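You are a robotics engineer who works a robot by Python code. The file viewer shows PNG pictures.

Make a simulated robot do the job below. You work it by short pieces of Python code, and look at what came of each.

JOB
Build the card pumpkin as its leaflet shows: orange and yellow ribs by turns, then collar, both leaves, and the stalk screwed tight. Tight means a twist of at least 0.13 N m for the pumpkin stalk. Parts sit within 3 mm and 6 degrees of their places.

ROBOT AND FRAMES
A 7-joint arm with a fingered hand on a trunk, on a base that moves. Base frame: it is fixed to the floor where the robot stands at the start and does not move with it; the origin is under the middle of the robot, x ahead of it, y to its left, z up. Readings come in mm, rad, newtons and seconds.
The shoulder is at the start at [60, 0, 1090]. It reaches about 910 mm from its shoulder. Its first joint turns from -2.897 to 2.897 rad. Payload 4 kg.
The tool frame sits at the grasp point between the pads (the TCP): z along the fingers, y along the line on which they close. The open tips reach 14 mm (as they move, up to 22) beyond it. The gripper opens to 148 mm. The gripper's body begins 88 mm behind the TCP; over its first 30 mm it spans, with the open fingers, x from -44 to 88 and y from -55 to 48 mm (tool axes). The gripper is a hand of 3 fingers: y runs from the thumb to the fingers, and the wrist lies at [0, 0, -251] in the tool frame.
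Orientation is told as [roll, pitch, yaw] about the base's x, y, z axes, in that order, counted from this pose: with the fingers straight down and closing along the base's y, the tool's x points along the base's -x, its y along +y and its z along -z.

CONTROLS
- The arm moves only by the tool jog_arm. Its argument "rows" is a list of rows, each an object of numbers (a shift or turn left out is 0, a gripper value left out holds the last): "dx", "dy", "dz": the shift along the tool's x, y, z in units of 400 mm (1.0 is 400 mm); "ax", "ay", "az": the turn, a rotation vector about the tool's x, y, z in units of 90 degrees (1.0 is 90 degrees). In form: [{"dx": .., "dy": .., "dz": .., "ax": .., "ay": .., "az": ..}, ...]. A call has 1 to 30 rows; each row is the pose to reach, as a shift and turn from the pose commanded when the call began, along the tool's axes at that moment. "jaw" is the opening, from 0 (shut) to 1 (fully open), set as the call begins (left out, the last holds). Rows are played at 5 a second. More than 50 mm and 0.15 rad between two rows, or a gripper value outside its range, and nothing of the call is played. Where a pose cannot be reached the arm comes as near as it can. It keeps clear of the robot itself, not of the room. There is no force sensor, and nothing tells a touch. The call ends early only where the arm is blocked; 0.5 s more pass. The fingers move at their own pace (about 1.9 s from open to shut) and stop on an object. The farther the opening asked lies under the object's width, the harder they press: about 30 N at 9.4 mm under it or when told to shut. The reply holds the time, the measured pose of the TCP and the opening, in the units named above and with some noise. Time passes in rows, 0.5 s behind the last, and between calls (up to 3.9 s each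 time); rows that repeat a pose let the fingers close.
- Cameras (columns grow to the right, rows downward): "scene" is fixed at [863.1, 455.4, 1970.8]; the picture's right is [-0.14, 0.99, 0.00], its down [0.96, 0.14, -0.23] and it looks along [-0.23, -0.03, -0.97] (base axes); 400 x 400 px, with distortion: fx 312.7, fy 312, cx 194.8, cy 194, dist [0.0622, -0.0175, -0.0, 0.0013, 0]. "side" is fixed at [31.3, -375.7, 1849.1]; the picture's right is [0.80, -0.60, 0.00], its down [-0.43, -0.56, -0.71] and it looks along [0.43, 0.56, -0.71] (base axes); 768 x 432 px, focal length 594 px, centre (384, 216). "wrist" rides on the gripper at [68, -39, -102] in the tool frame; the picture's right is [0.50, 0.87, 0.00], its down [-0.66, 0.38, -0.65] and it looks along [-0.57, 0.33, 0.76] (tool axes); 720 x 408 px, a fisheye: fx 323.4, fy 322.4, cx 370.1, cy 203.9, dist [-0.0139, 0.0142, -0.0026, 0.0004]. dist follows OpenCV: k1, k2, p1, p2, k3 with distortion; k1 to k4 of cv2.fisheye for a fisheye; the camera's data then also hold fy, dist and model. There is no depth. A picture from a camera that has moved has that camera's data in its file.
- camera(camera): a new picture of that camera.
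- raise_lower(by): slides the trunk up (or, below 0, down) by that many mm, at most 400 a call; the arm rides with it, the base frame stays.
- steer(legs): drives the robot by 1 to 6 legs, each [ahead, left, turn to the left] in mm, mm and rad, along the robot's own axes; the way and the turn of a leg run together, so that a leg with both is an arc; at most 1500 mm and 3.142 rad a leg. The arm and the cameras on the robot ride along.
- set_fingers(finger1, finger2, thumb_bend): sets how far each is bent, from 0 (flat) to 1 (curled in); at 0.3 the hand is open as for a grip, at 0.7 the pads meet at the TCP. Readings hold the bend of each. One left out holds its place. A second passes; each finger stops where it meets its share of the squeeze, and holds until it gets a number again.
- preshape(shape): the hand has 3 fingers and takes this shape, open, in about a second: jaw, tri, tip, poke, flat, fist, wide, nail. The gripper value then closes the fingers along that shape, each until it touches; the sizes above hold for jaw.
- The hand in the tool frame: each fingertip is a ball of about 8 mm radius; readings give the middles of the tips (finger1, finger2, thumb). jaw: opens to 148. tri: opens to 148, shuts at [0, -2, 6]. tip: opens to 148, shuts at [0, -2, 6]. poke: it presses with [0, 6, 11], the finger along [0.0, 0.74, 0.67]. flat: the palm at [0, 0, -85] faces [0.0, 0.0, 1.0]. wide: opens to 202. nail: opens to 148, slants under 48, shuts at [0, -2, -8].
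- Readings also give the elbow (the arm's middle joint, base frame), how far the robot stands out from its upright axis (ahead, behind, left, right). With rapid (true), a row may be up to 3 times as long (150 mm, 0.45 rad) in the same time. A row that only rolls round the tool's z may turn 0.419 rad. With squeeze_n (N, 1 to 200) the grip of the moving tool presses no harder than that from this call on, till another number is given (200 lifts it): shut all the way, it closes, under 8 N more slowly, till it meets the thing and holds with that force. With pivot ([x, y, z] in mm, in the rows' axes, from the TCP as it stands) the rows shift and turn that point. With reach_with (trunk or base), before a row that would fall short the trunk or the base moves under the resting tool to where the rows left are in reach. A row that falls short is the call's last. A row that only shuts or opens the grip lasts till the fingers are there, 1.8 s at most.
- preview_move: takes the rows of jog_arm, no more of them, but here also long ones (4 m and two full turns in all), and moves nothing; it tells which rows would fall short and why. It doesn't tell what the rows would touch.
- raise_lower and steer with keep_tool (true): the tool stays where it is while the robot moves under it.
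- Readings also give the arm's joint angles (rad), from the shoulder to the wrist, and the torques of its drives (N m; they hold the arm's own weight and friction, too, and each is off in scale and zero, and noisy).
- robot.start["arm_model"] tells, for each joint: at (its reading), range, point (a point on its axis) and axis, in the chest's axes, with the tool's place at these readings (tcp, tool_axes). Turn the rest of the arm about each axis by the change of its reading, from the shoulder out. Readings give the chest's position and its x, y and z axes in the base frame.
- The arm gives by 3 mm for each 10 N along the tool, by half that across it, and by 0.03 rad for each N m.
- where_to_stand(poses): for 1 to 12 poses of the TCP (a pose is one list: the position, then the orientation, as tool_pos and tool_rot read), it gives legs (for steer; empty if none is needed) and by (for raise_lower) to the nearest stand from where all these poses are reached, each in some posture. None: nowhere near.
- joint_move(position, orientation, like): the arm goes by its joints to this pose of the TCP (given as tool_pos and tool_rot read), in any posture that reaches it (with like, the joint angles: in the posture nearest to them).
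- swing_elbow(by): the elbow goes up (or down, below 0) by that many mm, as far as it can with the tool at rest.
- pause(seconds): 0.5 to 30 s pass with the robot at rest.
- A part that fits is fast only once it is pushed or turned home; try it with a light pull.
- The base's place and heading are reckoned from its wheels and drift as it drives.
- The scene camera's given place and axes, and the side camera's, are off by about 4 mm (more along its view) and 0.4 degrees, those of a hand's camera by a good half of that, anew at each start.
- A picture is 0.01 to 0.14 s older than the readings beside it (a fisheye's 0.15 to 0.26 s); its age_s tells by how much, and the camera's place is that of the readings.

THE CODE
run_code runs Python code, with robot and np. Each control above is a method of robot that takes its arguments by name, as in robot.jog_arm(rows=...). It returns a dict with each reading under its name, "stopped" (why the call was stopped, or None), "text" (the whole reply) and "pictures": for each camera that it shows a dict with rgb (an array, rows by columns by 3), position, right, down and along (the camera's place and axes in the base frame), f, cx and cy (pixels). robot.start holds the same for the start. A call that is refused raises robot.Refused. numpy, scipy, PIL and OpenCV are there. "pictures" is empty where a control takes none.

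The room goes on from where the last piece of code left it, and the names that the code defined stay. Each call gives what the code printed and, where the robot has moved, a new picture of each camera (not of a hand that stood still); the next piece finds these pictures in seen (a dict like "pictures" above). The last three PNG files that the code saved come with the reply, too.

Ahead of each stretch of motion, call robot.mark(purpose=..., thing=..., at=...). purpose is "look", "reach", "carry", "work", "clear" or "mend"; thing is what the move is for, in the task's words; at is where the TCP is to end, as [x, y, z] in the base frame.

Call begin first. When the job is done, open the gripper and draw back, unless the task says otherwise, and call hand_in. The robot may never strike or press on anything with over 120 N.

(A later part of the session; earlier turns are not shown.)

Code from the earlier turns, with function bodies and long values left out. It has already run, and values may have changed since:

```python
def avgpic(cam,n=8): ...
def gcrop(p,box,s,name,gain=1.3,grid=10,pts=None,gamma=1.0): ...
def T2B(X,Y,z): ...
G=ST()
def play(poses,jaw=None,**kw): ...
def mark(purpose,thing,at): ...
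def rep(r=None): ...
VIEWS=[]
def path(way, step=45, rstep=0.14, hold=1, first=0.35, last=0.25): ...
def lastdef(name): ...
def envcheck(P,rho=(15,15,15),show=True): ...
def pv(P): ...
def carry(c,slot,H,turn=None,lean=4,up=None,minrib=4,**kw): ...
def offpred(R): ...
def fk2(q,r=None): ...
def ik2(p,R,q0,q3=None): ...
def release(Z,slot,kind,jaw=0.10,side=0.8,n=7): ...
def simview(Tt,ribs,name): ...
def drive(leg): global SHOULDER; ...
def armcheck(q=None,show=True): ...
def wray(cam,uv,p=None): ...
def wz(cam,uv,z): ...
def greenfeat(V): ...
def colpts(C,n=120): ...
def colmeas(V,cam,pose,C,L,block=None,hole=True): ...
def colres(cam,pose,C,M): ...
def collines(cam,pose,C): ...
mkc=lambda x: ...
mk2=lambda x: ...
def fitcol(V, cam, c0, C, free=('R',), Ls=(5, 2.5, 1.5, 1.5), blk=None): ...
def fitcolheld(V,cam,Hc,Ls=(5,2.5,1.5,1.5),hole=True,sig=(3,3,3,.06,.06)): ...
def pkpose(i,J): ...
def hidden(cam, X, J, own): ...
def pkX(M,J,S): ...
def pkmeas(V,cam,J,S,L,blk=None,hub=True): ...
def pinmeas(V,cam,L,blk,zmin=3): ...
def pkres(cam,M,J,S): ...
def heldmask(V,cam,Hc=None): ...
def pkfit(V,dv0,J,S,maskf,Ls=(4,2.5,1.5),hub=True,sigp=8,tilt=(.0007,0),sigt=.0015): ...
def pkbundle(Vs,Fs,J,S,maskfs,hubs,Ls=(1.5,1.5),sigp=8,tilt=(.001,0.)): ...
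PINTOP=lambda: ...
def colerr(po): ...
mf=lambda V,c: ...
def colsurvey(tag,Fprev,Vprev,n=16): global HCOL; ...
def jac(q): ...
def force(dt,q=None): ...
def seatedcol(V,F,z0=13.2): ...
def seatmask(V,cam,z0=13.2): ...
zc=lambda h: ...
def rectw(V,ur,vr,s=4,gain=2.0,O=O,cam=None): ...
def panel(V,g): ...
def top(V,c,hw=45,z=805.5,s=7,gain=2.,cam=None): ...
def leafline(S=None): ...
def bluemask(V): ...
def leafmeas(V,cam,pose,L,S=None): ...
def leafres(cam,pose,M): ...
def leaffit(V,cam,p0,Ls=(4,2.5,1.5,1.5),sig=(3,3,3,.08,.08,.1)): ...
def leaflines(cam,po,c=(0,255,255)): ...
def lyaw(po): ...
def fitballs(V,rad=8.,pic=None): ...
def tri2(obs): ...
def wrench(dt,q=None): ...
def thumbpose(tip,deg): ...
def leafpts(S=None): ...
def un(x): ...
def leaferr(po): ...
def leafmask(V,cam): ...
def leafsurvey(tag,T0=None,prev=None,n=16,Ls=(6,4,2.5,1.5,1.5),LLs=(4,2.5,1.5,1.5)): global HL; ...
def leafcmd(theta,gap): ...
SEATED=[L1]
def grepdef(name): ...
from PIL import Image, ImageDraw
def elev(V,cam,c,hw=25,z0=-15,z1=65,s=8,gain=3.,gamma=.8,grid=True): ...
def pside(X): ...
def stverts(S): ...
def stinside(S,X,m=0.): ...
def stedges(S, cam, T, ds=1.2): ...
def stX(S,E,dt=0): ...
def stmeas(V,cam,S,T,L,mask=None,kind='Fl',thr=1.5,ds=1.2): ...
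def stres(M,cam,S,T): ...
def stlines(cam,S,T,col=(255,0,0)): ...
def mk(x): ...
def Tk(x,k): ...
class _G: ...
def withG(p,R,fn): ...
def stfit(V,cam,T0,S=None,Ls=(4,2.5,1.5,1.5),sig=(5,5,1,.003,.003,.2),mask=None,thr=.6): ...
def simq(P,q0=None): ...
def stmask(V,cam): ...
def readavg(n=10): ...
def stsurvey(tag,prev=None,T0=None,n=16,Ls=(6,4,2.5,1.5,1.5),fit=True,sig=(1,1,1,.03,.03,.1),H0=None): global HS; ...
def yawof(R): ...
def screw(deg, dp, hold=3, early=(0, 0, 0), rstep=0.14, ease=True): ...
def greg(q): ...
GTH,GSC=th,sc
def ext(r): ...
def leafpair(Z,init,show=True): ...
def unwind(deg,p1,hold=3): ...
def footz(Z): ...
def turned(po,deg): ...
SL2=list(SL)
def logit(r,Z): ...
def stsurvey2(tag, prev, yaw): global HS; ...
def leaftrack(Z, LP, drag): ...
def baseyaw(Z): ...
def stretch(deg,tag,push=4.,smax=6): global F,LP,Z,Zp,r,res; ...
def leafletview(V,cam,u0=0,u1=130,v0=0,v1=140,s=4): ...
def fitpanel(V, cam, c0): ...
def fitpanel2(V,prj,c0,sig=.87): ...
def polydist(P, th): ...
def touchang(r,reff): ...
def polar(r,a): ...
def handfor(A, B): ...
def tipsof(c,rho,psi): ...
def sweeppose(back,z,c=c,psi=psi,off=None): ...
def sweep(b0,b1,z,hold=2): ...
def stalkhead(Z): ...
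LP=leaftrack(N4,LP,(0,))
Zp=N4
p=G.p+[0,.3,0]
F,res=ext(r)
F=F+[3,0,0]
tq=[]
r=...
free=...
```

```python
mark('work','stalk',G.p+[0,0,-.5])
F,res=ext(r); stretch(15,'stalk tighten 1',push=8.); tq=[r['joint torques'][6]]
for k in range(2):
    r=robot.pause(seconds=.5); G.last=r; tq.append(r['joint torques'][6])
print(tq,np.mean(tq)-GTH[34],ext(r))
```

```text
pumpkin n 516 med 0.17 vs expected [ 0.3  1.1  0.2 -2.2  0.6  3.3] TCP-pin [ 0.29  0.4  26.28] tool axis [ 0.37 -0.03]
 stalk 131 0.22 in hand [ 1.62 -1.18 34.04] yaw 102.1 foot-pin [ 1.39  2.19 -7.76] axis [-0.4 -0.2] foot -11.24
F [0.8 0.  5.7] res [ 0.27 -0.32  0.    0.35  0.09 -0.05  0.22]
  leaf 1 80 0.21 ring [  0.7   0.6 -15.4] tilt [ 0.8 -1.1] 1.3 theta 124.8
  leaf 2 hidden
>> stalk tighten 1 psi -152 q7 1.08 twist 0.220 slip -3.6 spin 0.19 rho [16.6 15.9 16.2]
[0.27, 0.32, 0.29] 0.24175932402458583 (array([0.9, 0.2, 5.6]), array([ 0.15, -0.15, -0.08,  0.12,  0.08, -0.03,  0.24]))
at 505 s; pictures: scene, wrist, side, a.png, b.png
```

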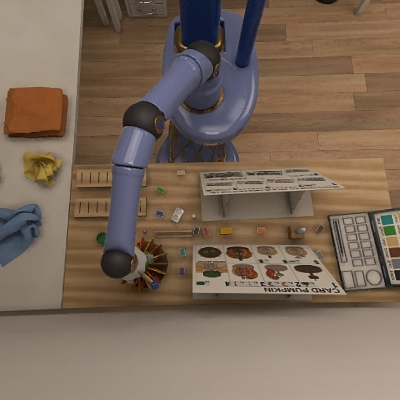

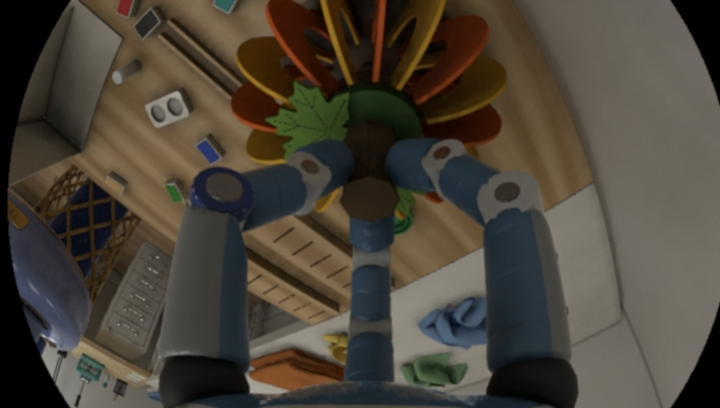

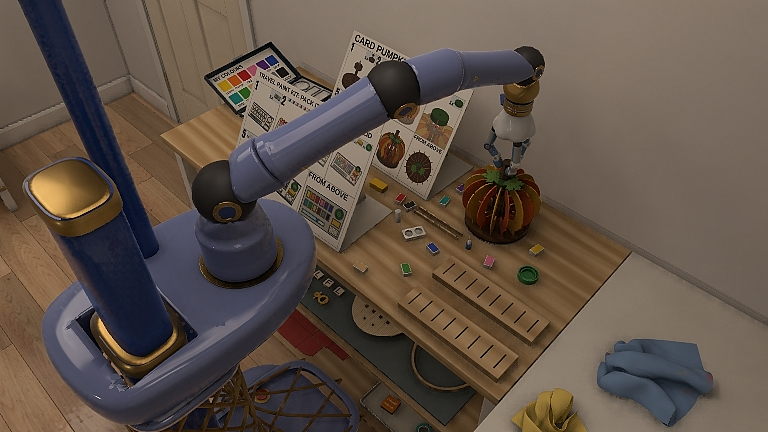

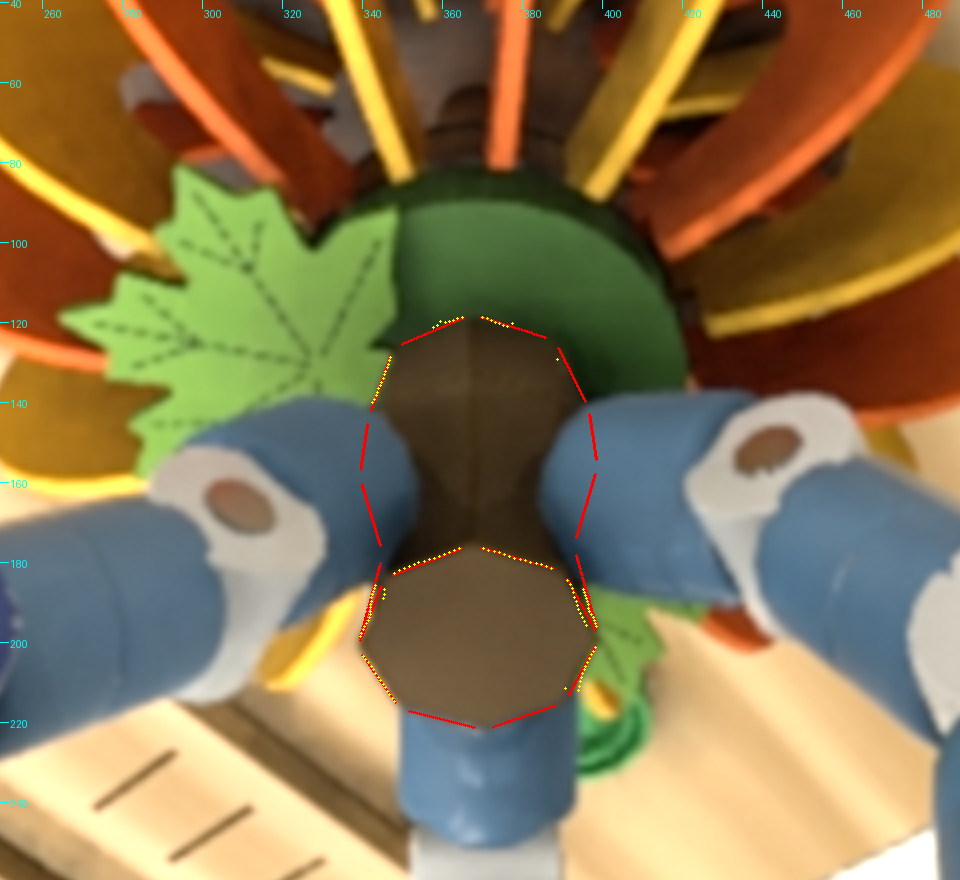

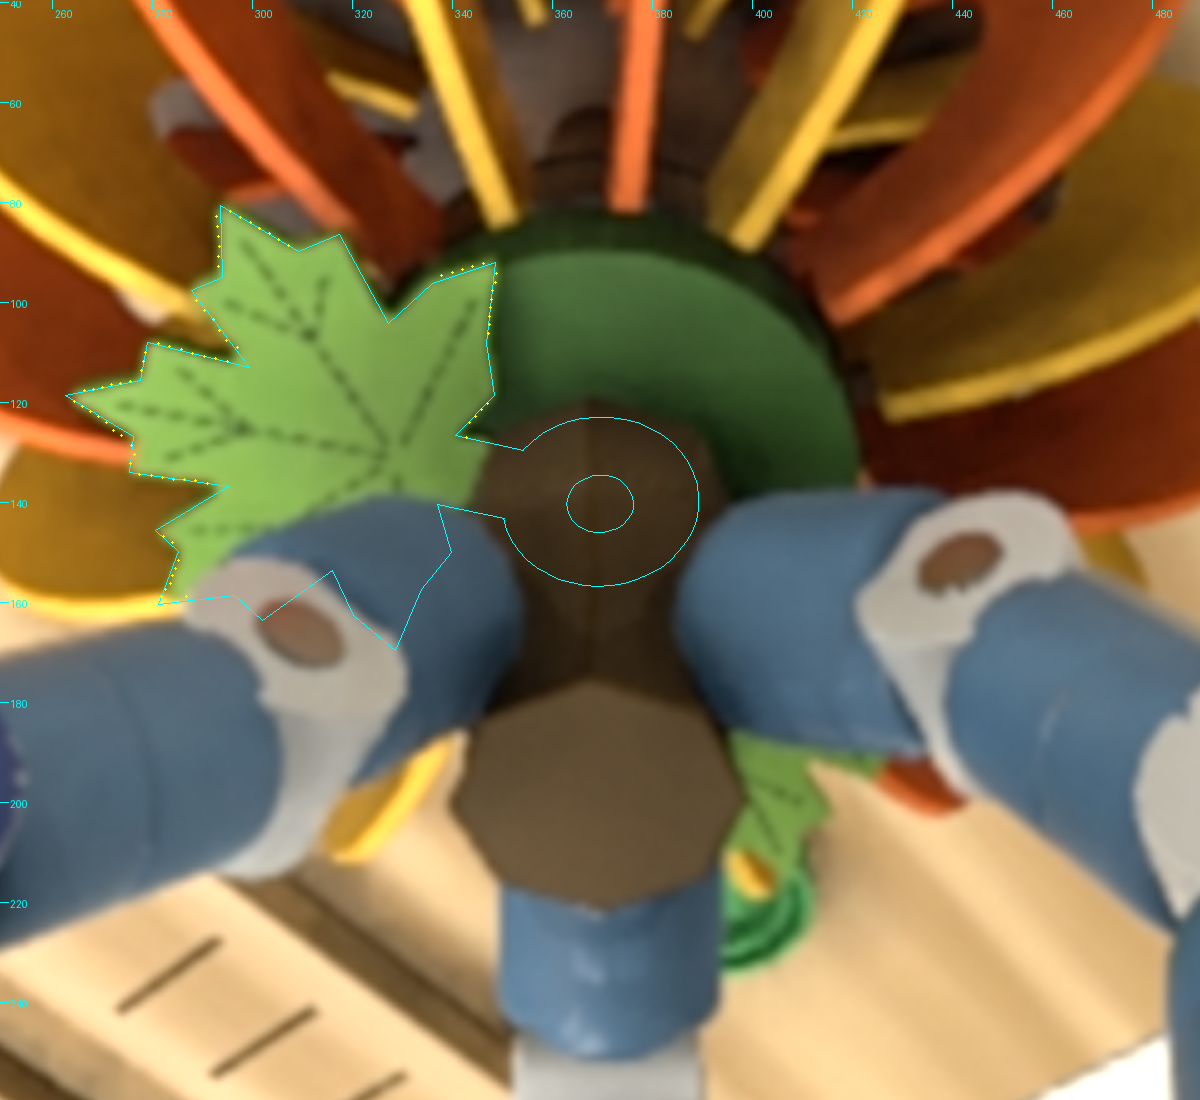

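```python
Zt=Zp; print(stalkhead(Zt))
p1=G.p+[0,0,42]; mark('clear','stalk',p1)
P=[(G.p.copy(),G.R)]+path([(p1,G.R,0)],hold=3,first=.2)
r=play(P,jaw=.75,squeeze_n=3); rep(r)
E1=stsurvey2('released',Zp,Zp['yaw']+6); logit(r,E1); LP=leaftrack(E1,LP,(0,-5,-10,-15,-20,-30,-40)); SEATED[:]=LP; Zp=E1
print(stalkhead(E1),baseyaw(E1),baseyaw(Zt))
Ss4=avgpic('side',16); gcrop(Ss4,(450,135,560,255),8,'c.png',gain=1.8,grid=1000)
```

```text
15.938632404741924
t 508.0 stop None pos [ 871.   280.4 1021.7] err [ 2.76  2.45 -2.44] rot err(mrad) [-2.17 -2.3   4.9 ] w 108.2 bend [0.4, 0.4, 0.42] 
  tips [[55.2, 32.1, 5.8], [-54.5, 32.4, 5.3], [0.0, -63.3, 5.9]] q [0.539, 0.995, 0.487, 0.859, -0.414, 1.363, 1.063] tq [-0.23, -13.31, 1.85, -5.6, 0.07, -0.08, 0.04] trunk 5.0
pumpkin n 670 med 0.21 vs expected [ 1.8 -1.6 -4.   2.2  4.5 -4.1] TCP-pin [ 1.35 -0.76 64.33] tool axis [0.12 0.09]
 stalk 250 0.35 in hand [ 4.8  -3.28 67.64] yaw 103.2 foot-pin [ 4.2   4.49 -3.29] axis [-3.  -1.3] foot -12.66
F [-0.2  0.   0.7] res [-0.04  0.27  0.04 -0.27 -0.01  0.03 -0.01]
  leaf 1 90 0.23 ring [  0.5   0.4 -15.8] tilt [ 1.2 -2.2] 2.5 theta 125.1
  leaf 2 66 0.23 ring [  0.8  -0.  -12.7] tilt [-1.   0.1] 1.0 theta -104.4
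14.63340723733603 -0.15647880610202947 0.08038889280604167
at 508 s; pictures: scene, wrist, side, a.png, b.png, c.png
```

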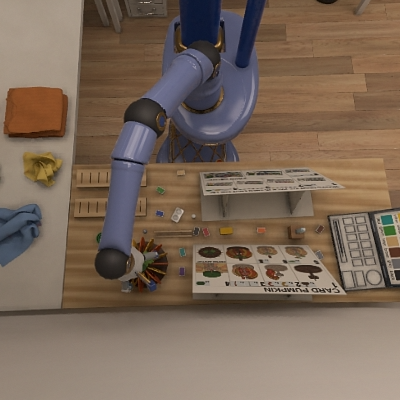

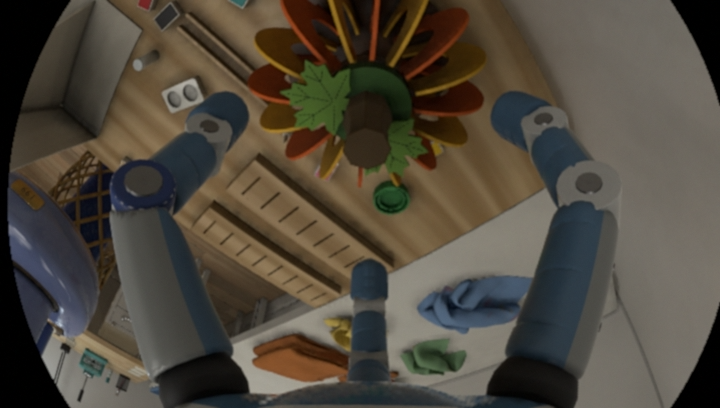

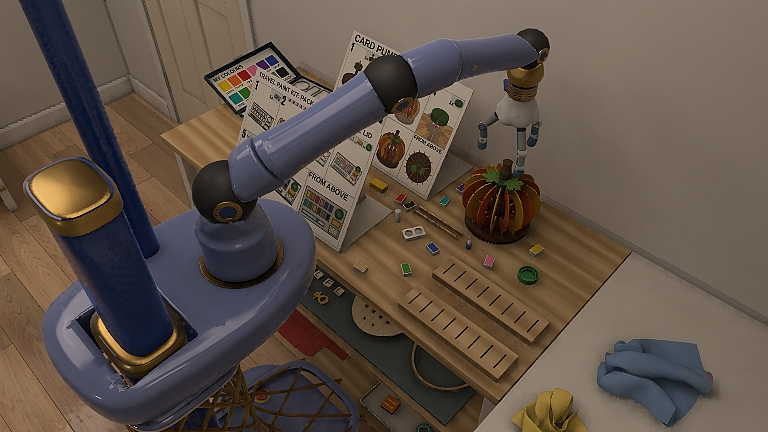

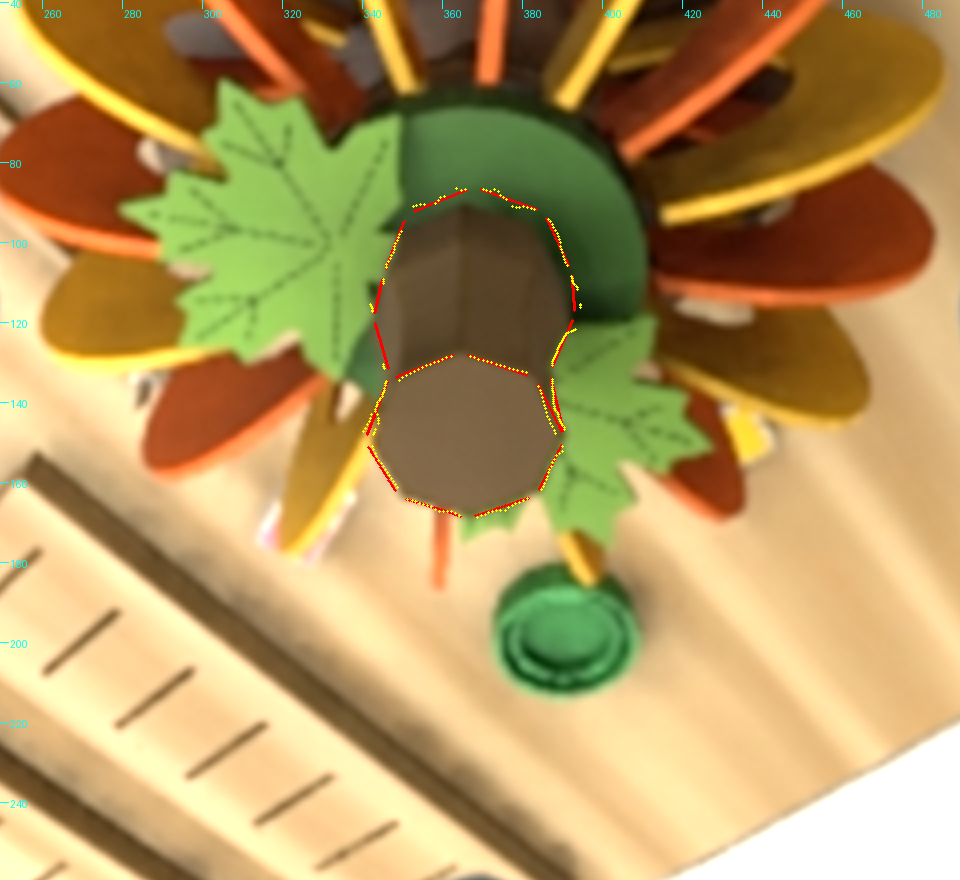

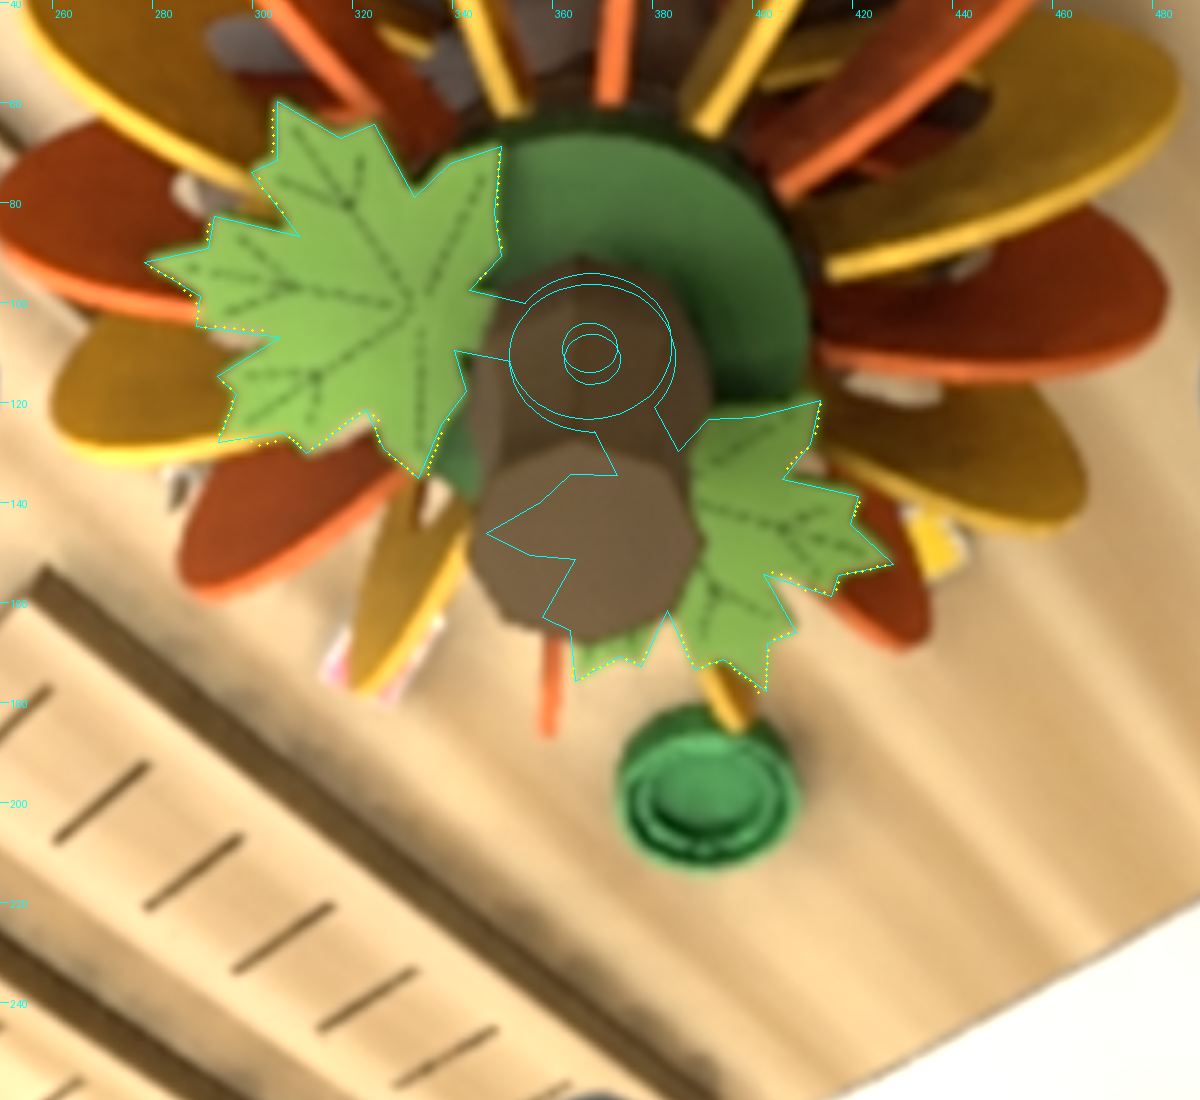

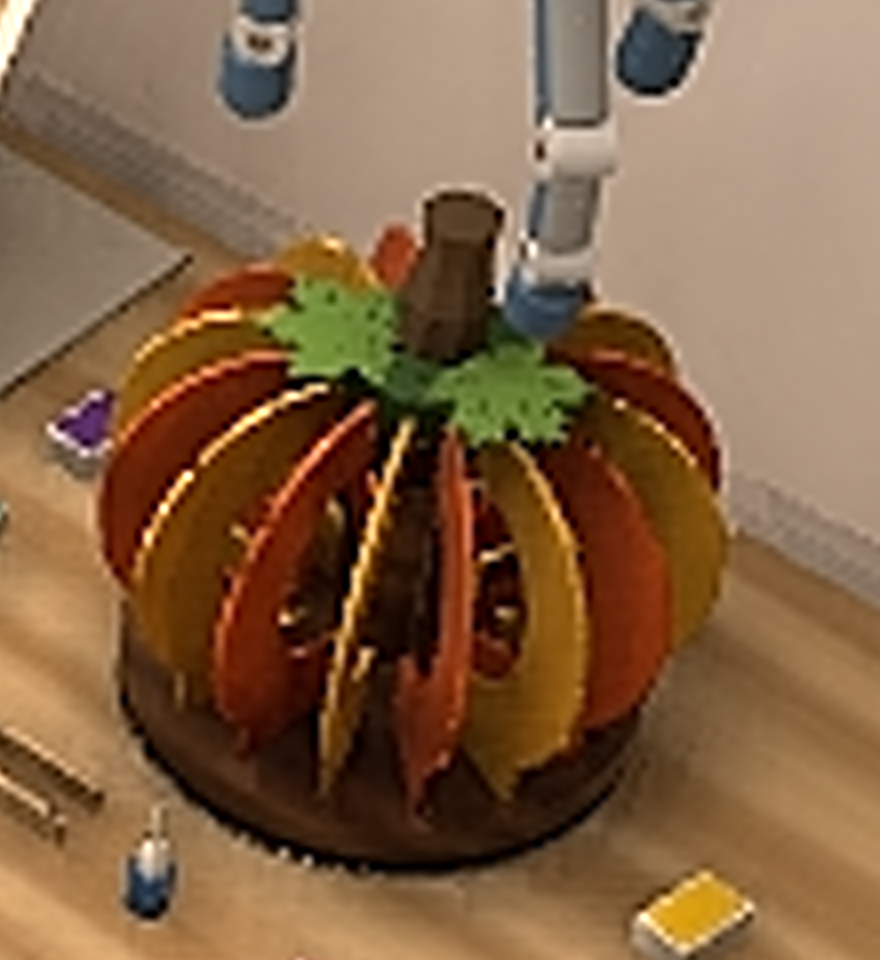

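```python
M=E1['F']['M']; d=E1['F']['d']; print('rib residuals px',[(i,int((M['rib']==i).sum()),round(float(np.median(np.abs(d[M['rib']==i]))),2)) for i in range(16) if (M['rib']==i).any()])
pe=np.ravel(T2B(750,105,1100)); P=path([(G.p+[-15,0,35],G.R,25),(pe,G.R,0)],hold=2); print(pv(P)); envcheck(P,rho=(82,82,82))
mark('clear','pumpkin',pe)
r=play(P,jaw=1,squeeze_n=200); rep(r)
Sc5=avgpic('scene',16); Ss5=avgpic('side',16)
s0=robot.start['pictures']['scene']['rgb']; box=(60,150,400,320)
im=Image.new('RGB',(1360,1360))
for k,a in enumerate((s0.astype(float),Sc5['f32'])): im.paste(Image.fromarray(np.clip(a*1.2,0,255).astype(np.uint8)).crop(box).resize((1360,680),Image.BICUBIC),(0,680*k))
im.save('a.png')
s1=robot.start['pictures']['side']['rgb']; box=(300,110,640,340)
im=Image.new('RGB',(1020,1380))
for k,a in enumerate((s1.astype(float),Ss5['f32'])): im.paste(Image.fromarray(np.clip(a*1.3,0,255).astype(np.uint8)).crop(box).resize((1020,690),Image.BICUBIC),(0,690*k))
im.save('b.png')
gcrop(Sc5,(112,232,176,296),14,'c.png',gain=1.7,grid=1000)
```

```text
rib residuals px [(0, 82, 0.14), (1, 54, 0.17), (2, 43, 0.33), (3, 49, 0.1), (4, 46, 0.09), (5, 57, 0.31), (6, 40, 0.43), (7, 33, 0.25), (8, 39, 0.33), (9, 30, 0.37), (12, 18, 0.3), (13, 44, 0.16), (14, 58, 0.31), (15, 77, 0.2)]
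every row is in reach
fingertips at the last pose, as now bent (base frame): [[791.0, 217.0, 1093.0], [694.0, 164.0, 1093.0], [698.0, 274.0, 1093.0]]
room {'pumpkin leaflet': 105, 'paint leaflet': 147, 'wall': 54}
t 509.9 stop None pos [ 727.9  220.1 1097.2] err [ 2.03  4.13 -2.8 ] rot err(mrad) [-3.93 -3.24  6.9 ] w 147.0 bend [0.3, 0.3, 0.3] 
  tips [[71.4, 41.0, 4.9], [-70.7, 41.1, 6.5], [-0.4, -81.9, 6.3]] q [0.934, 0.525, 0.602, 1.491, -0.309, 1.218, 0.942] tq [-0.32, -9.39, 1.81, -5.77, -0.04, 0.09, 0.12] trunk 5.0
at 510 s; pictures: scene, wrist, side, a.png, b.png, c.png
```

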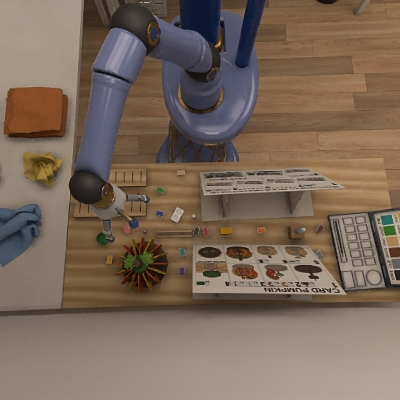

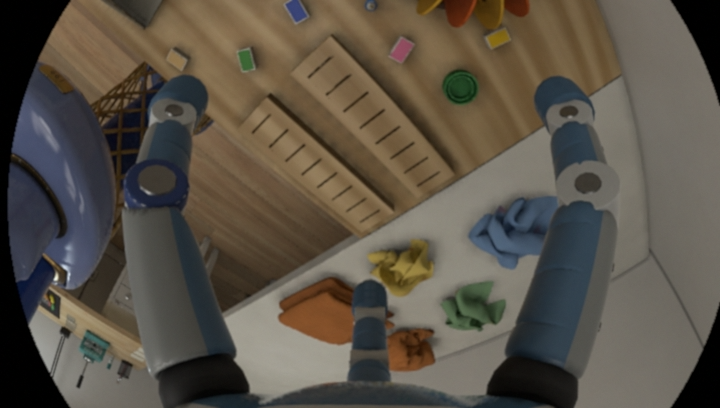

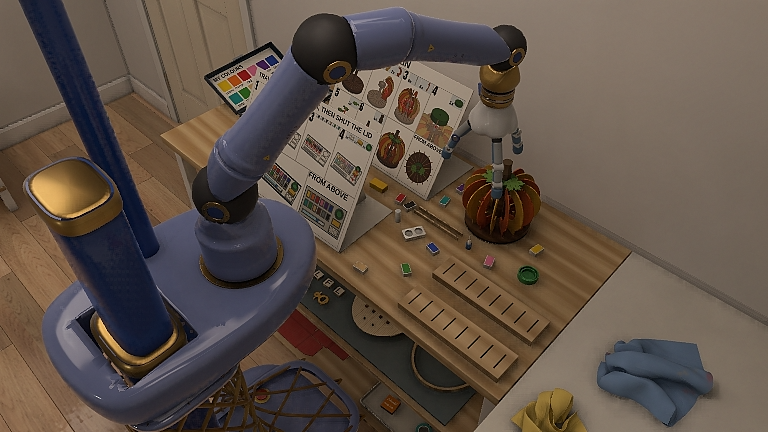

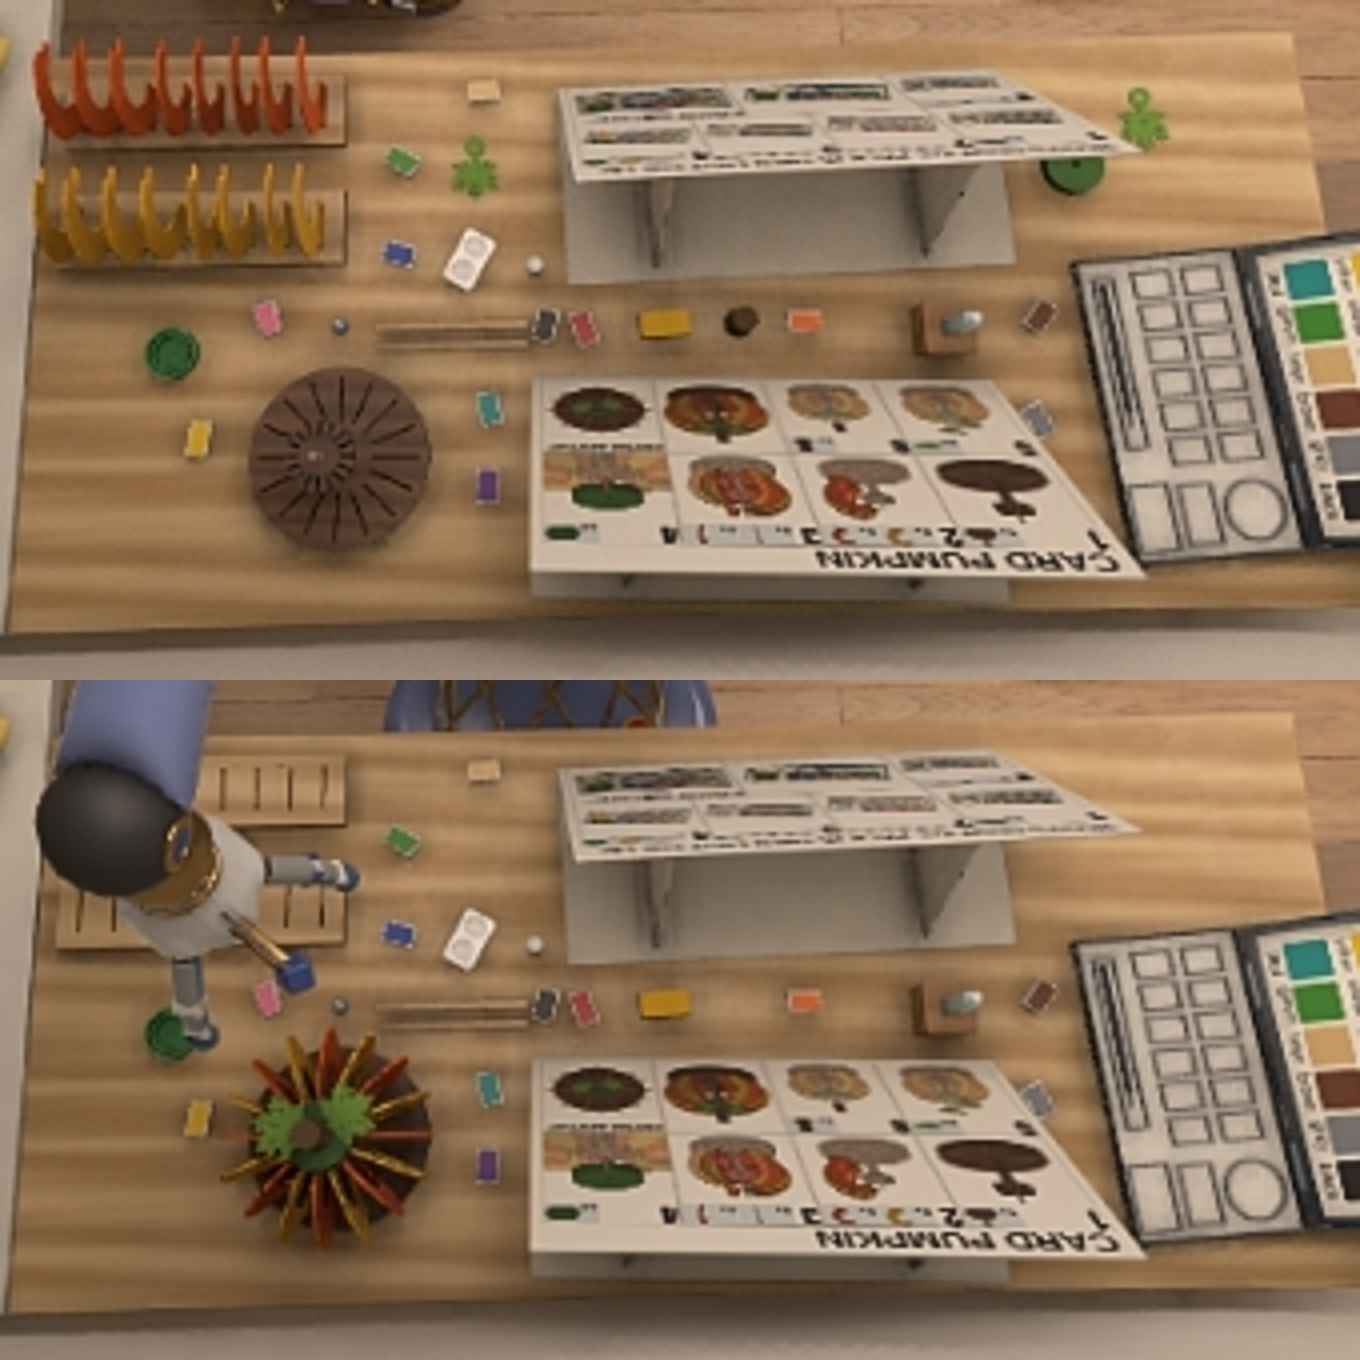

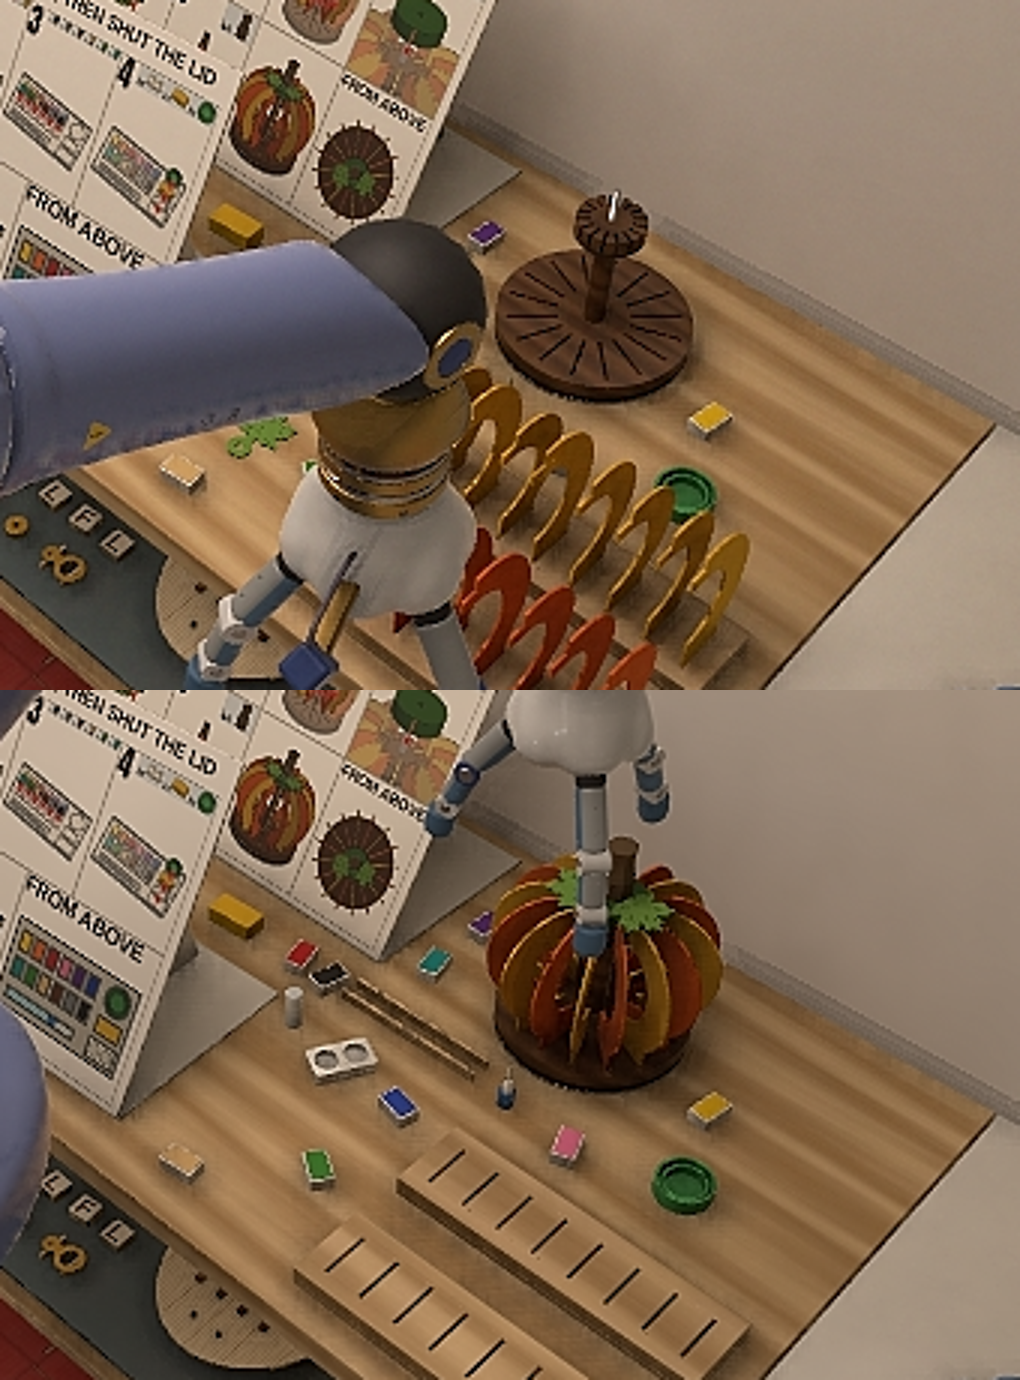

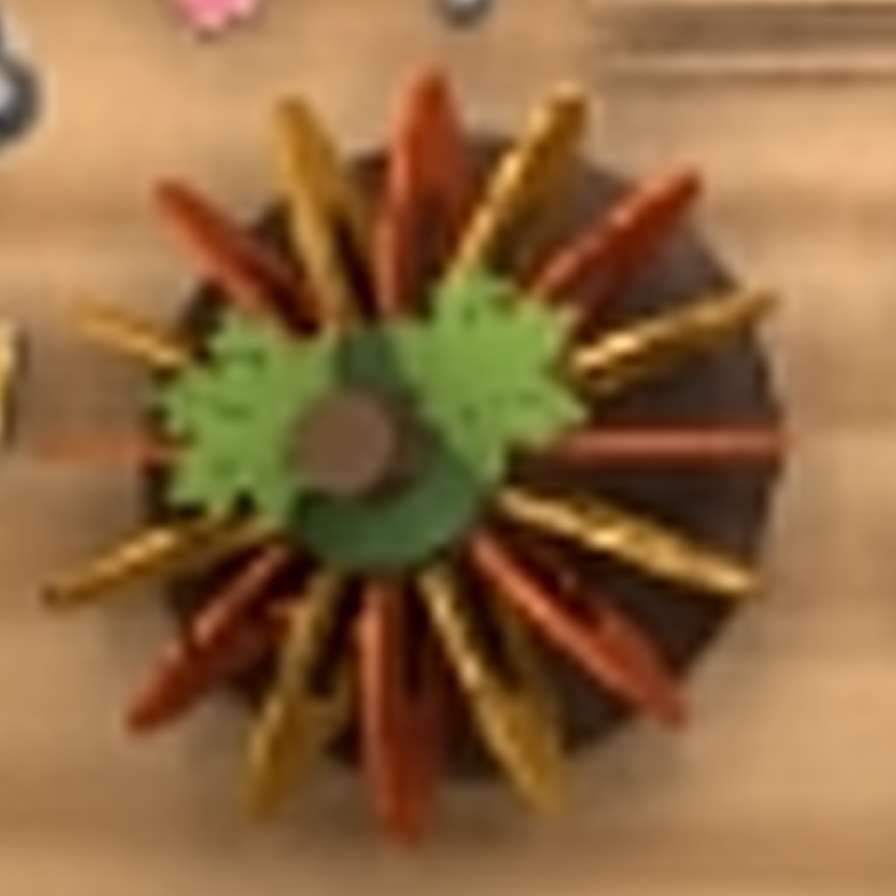

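Request:
hand_in()

```text
Handed in.
```

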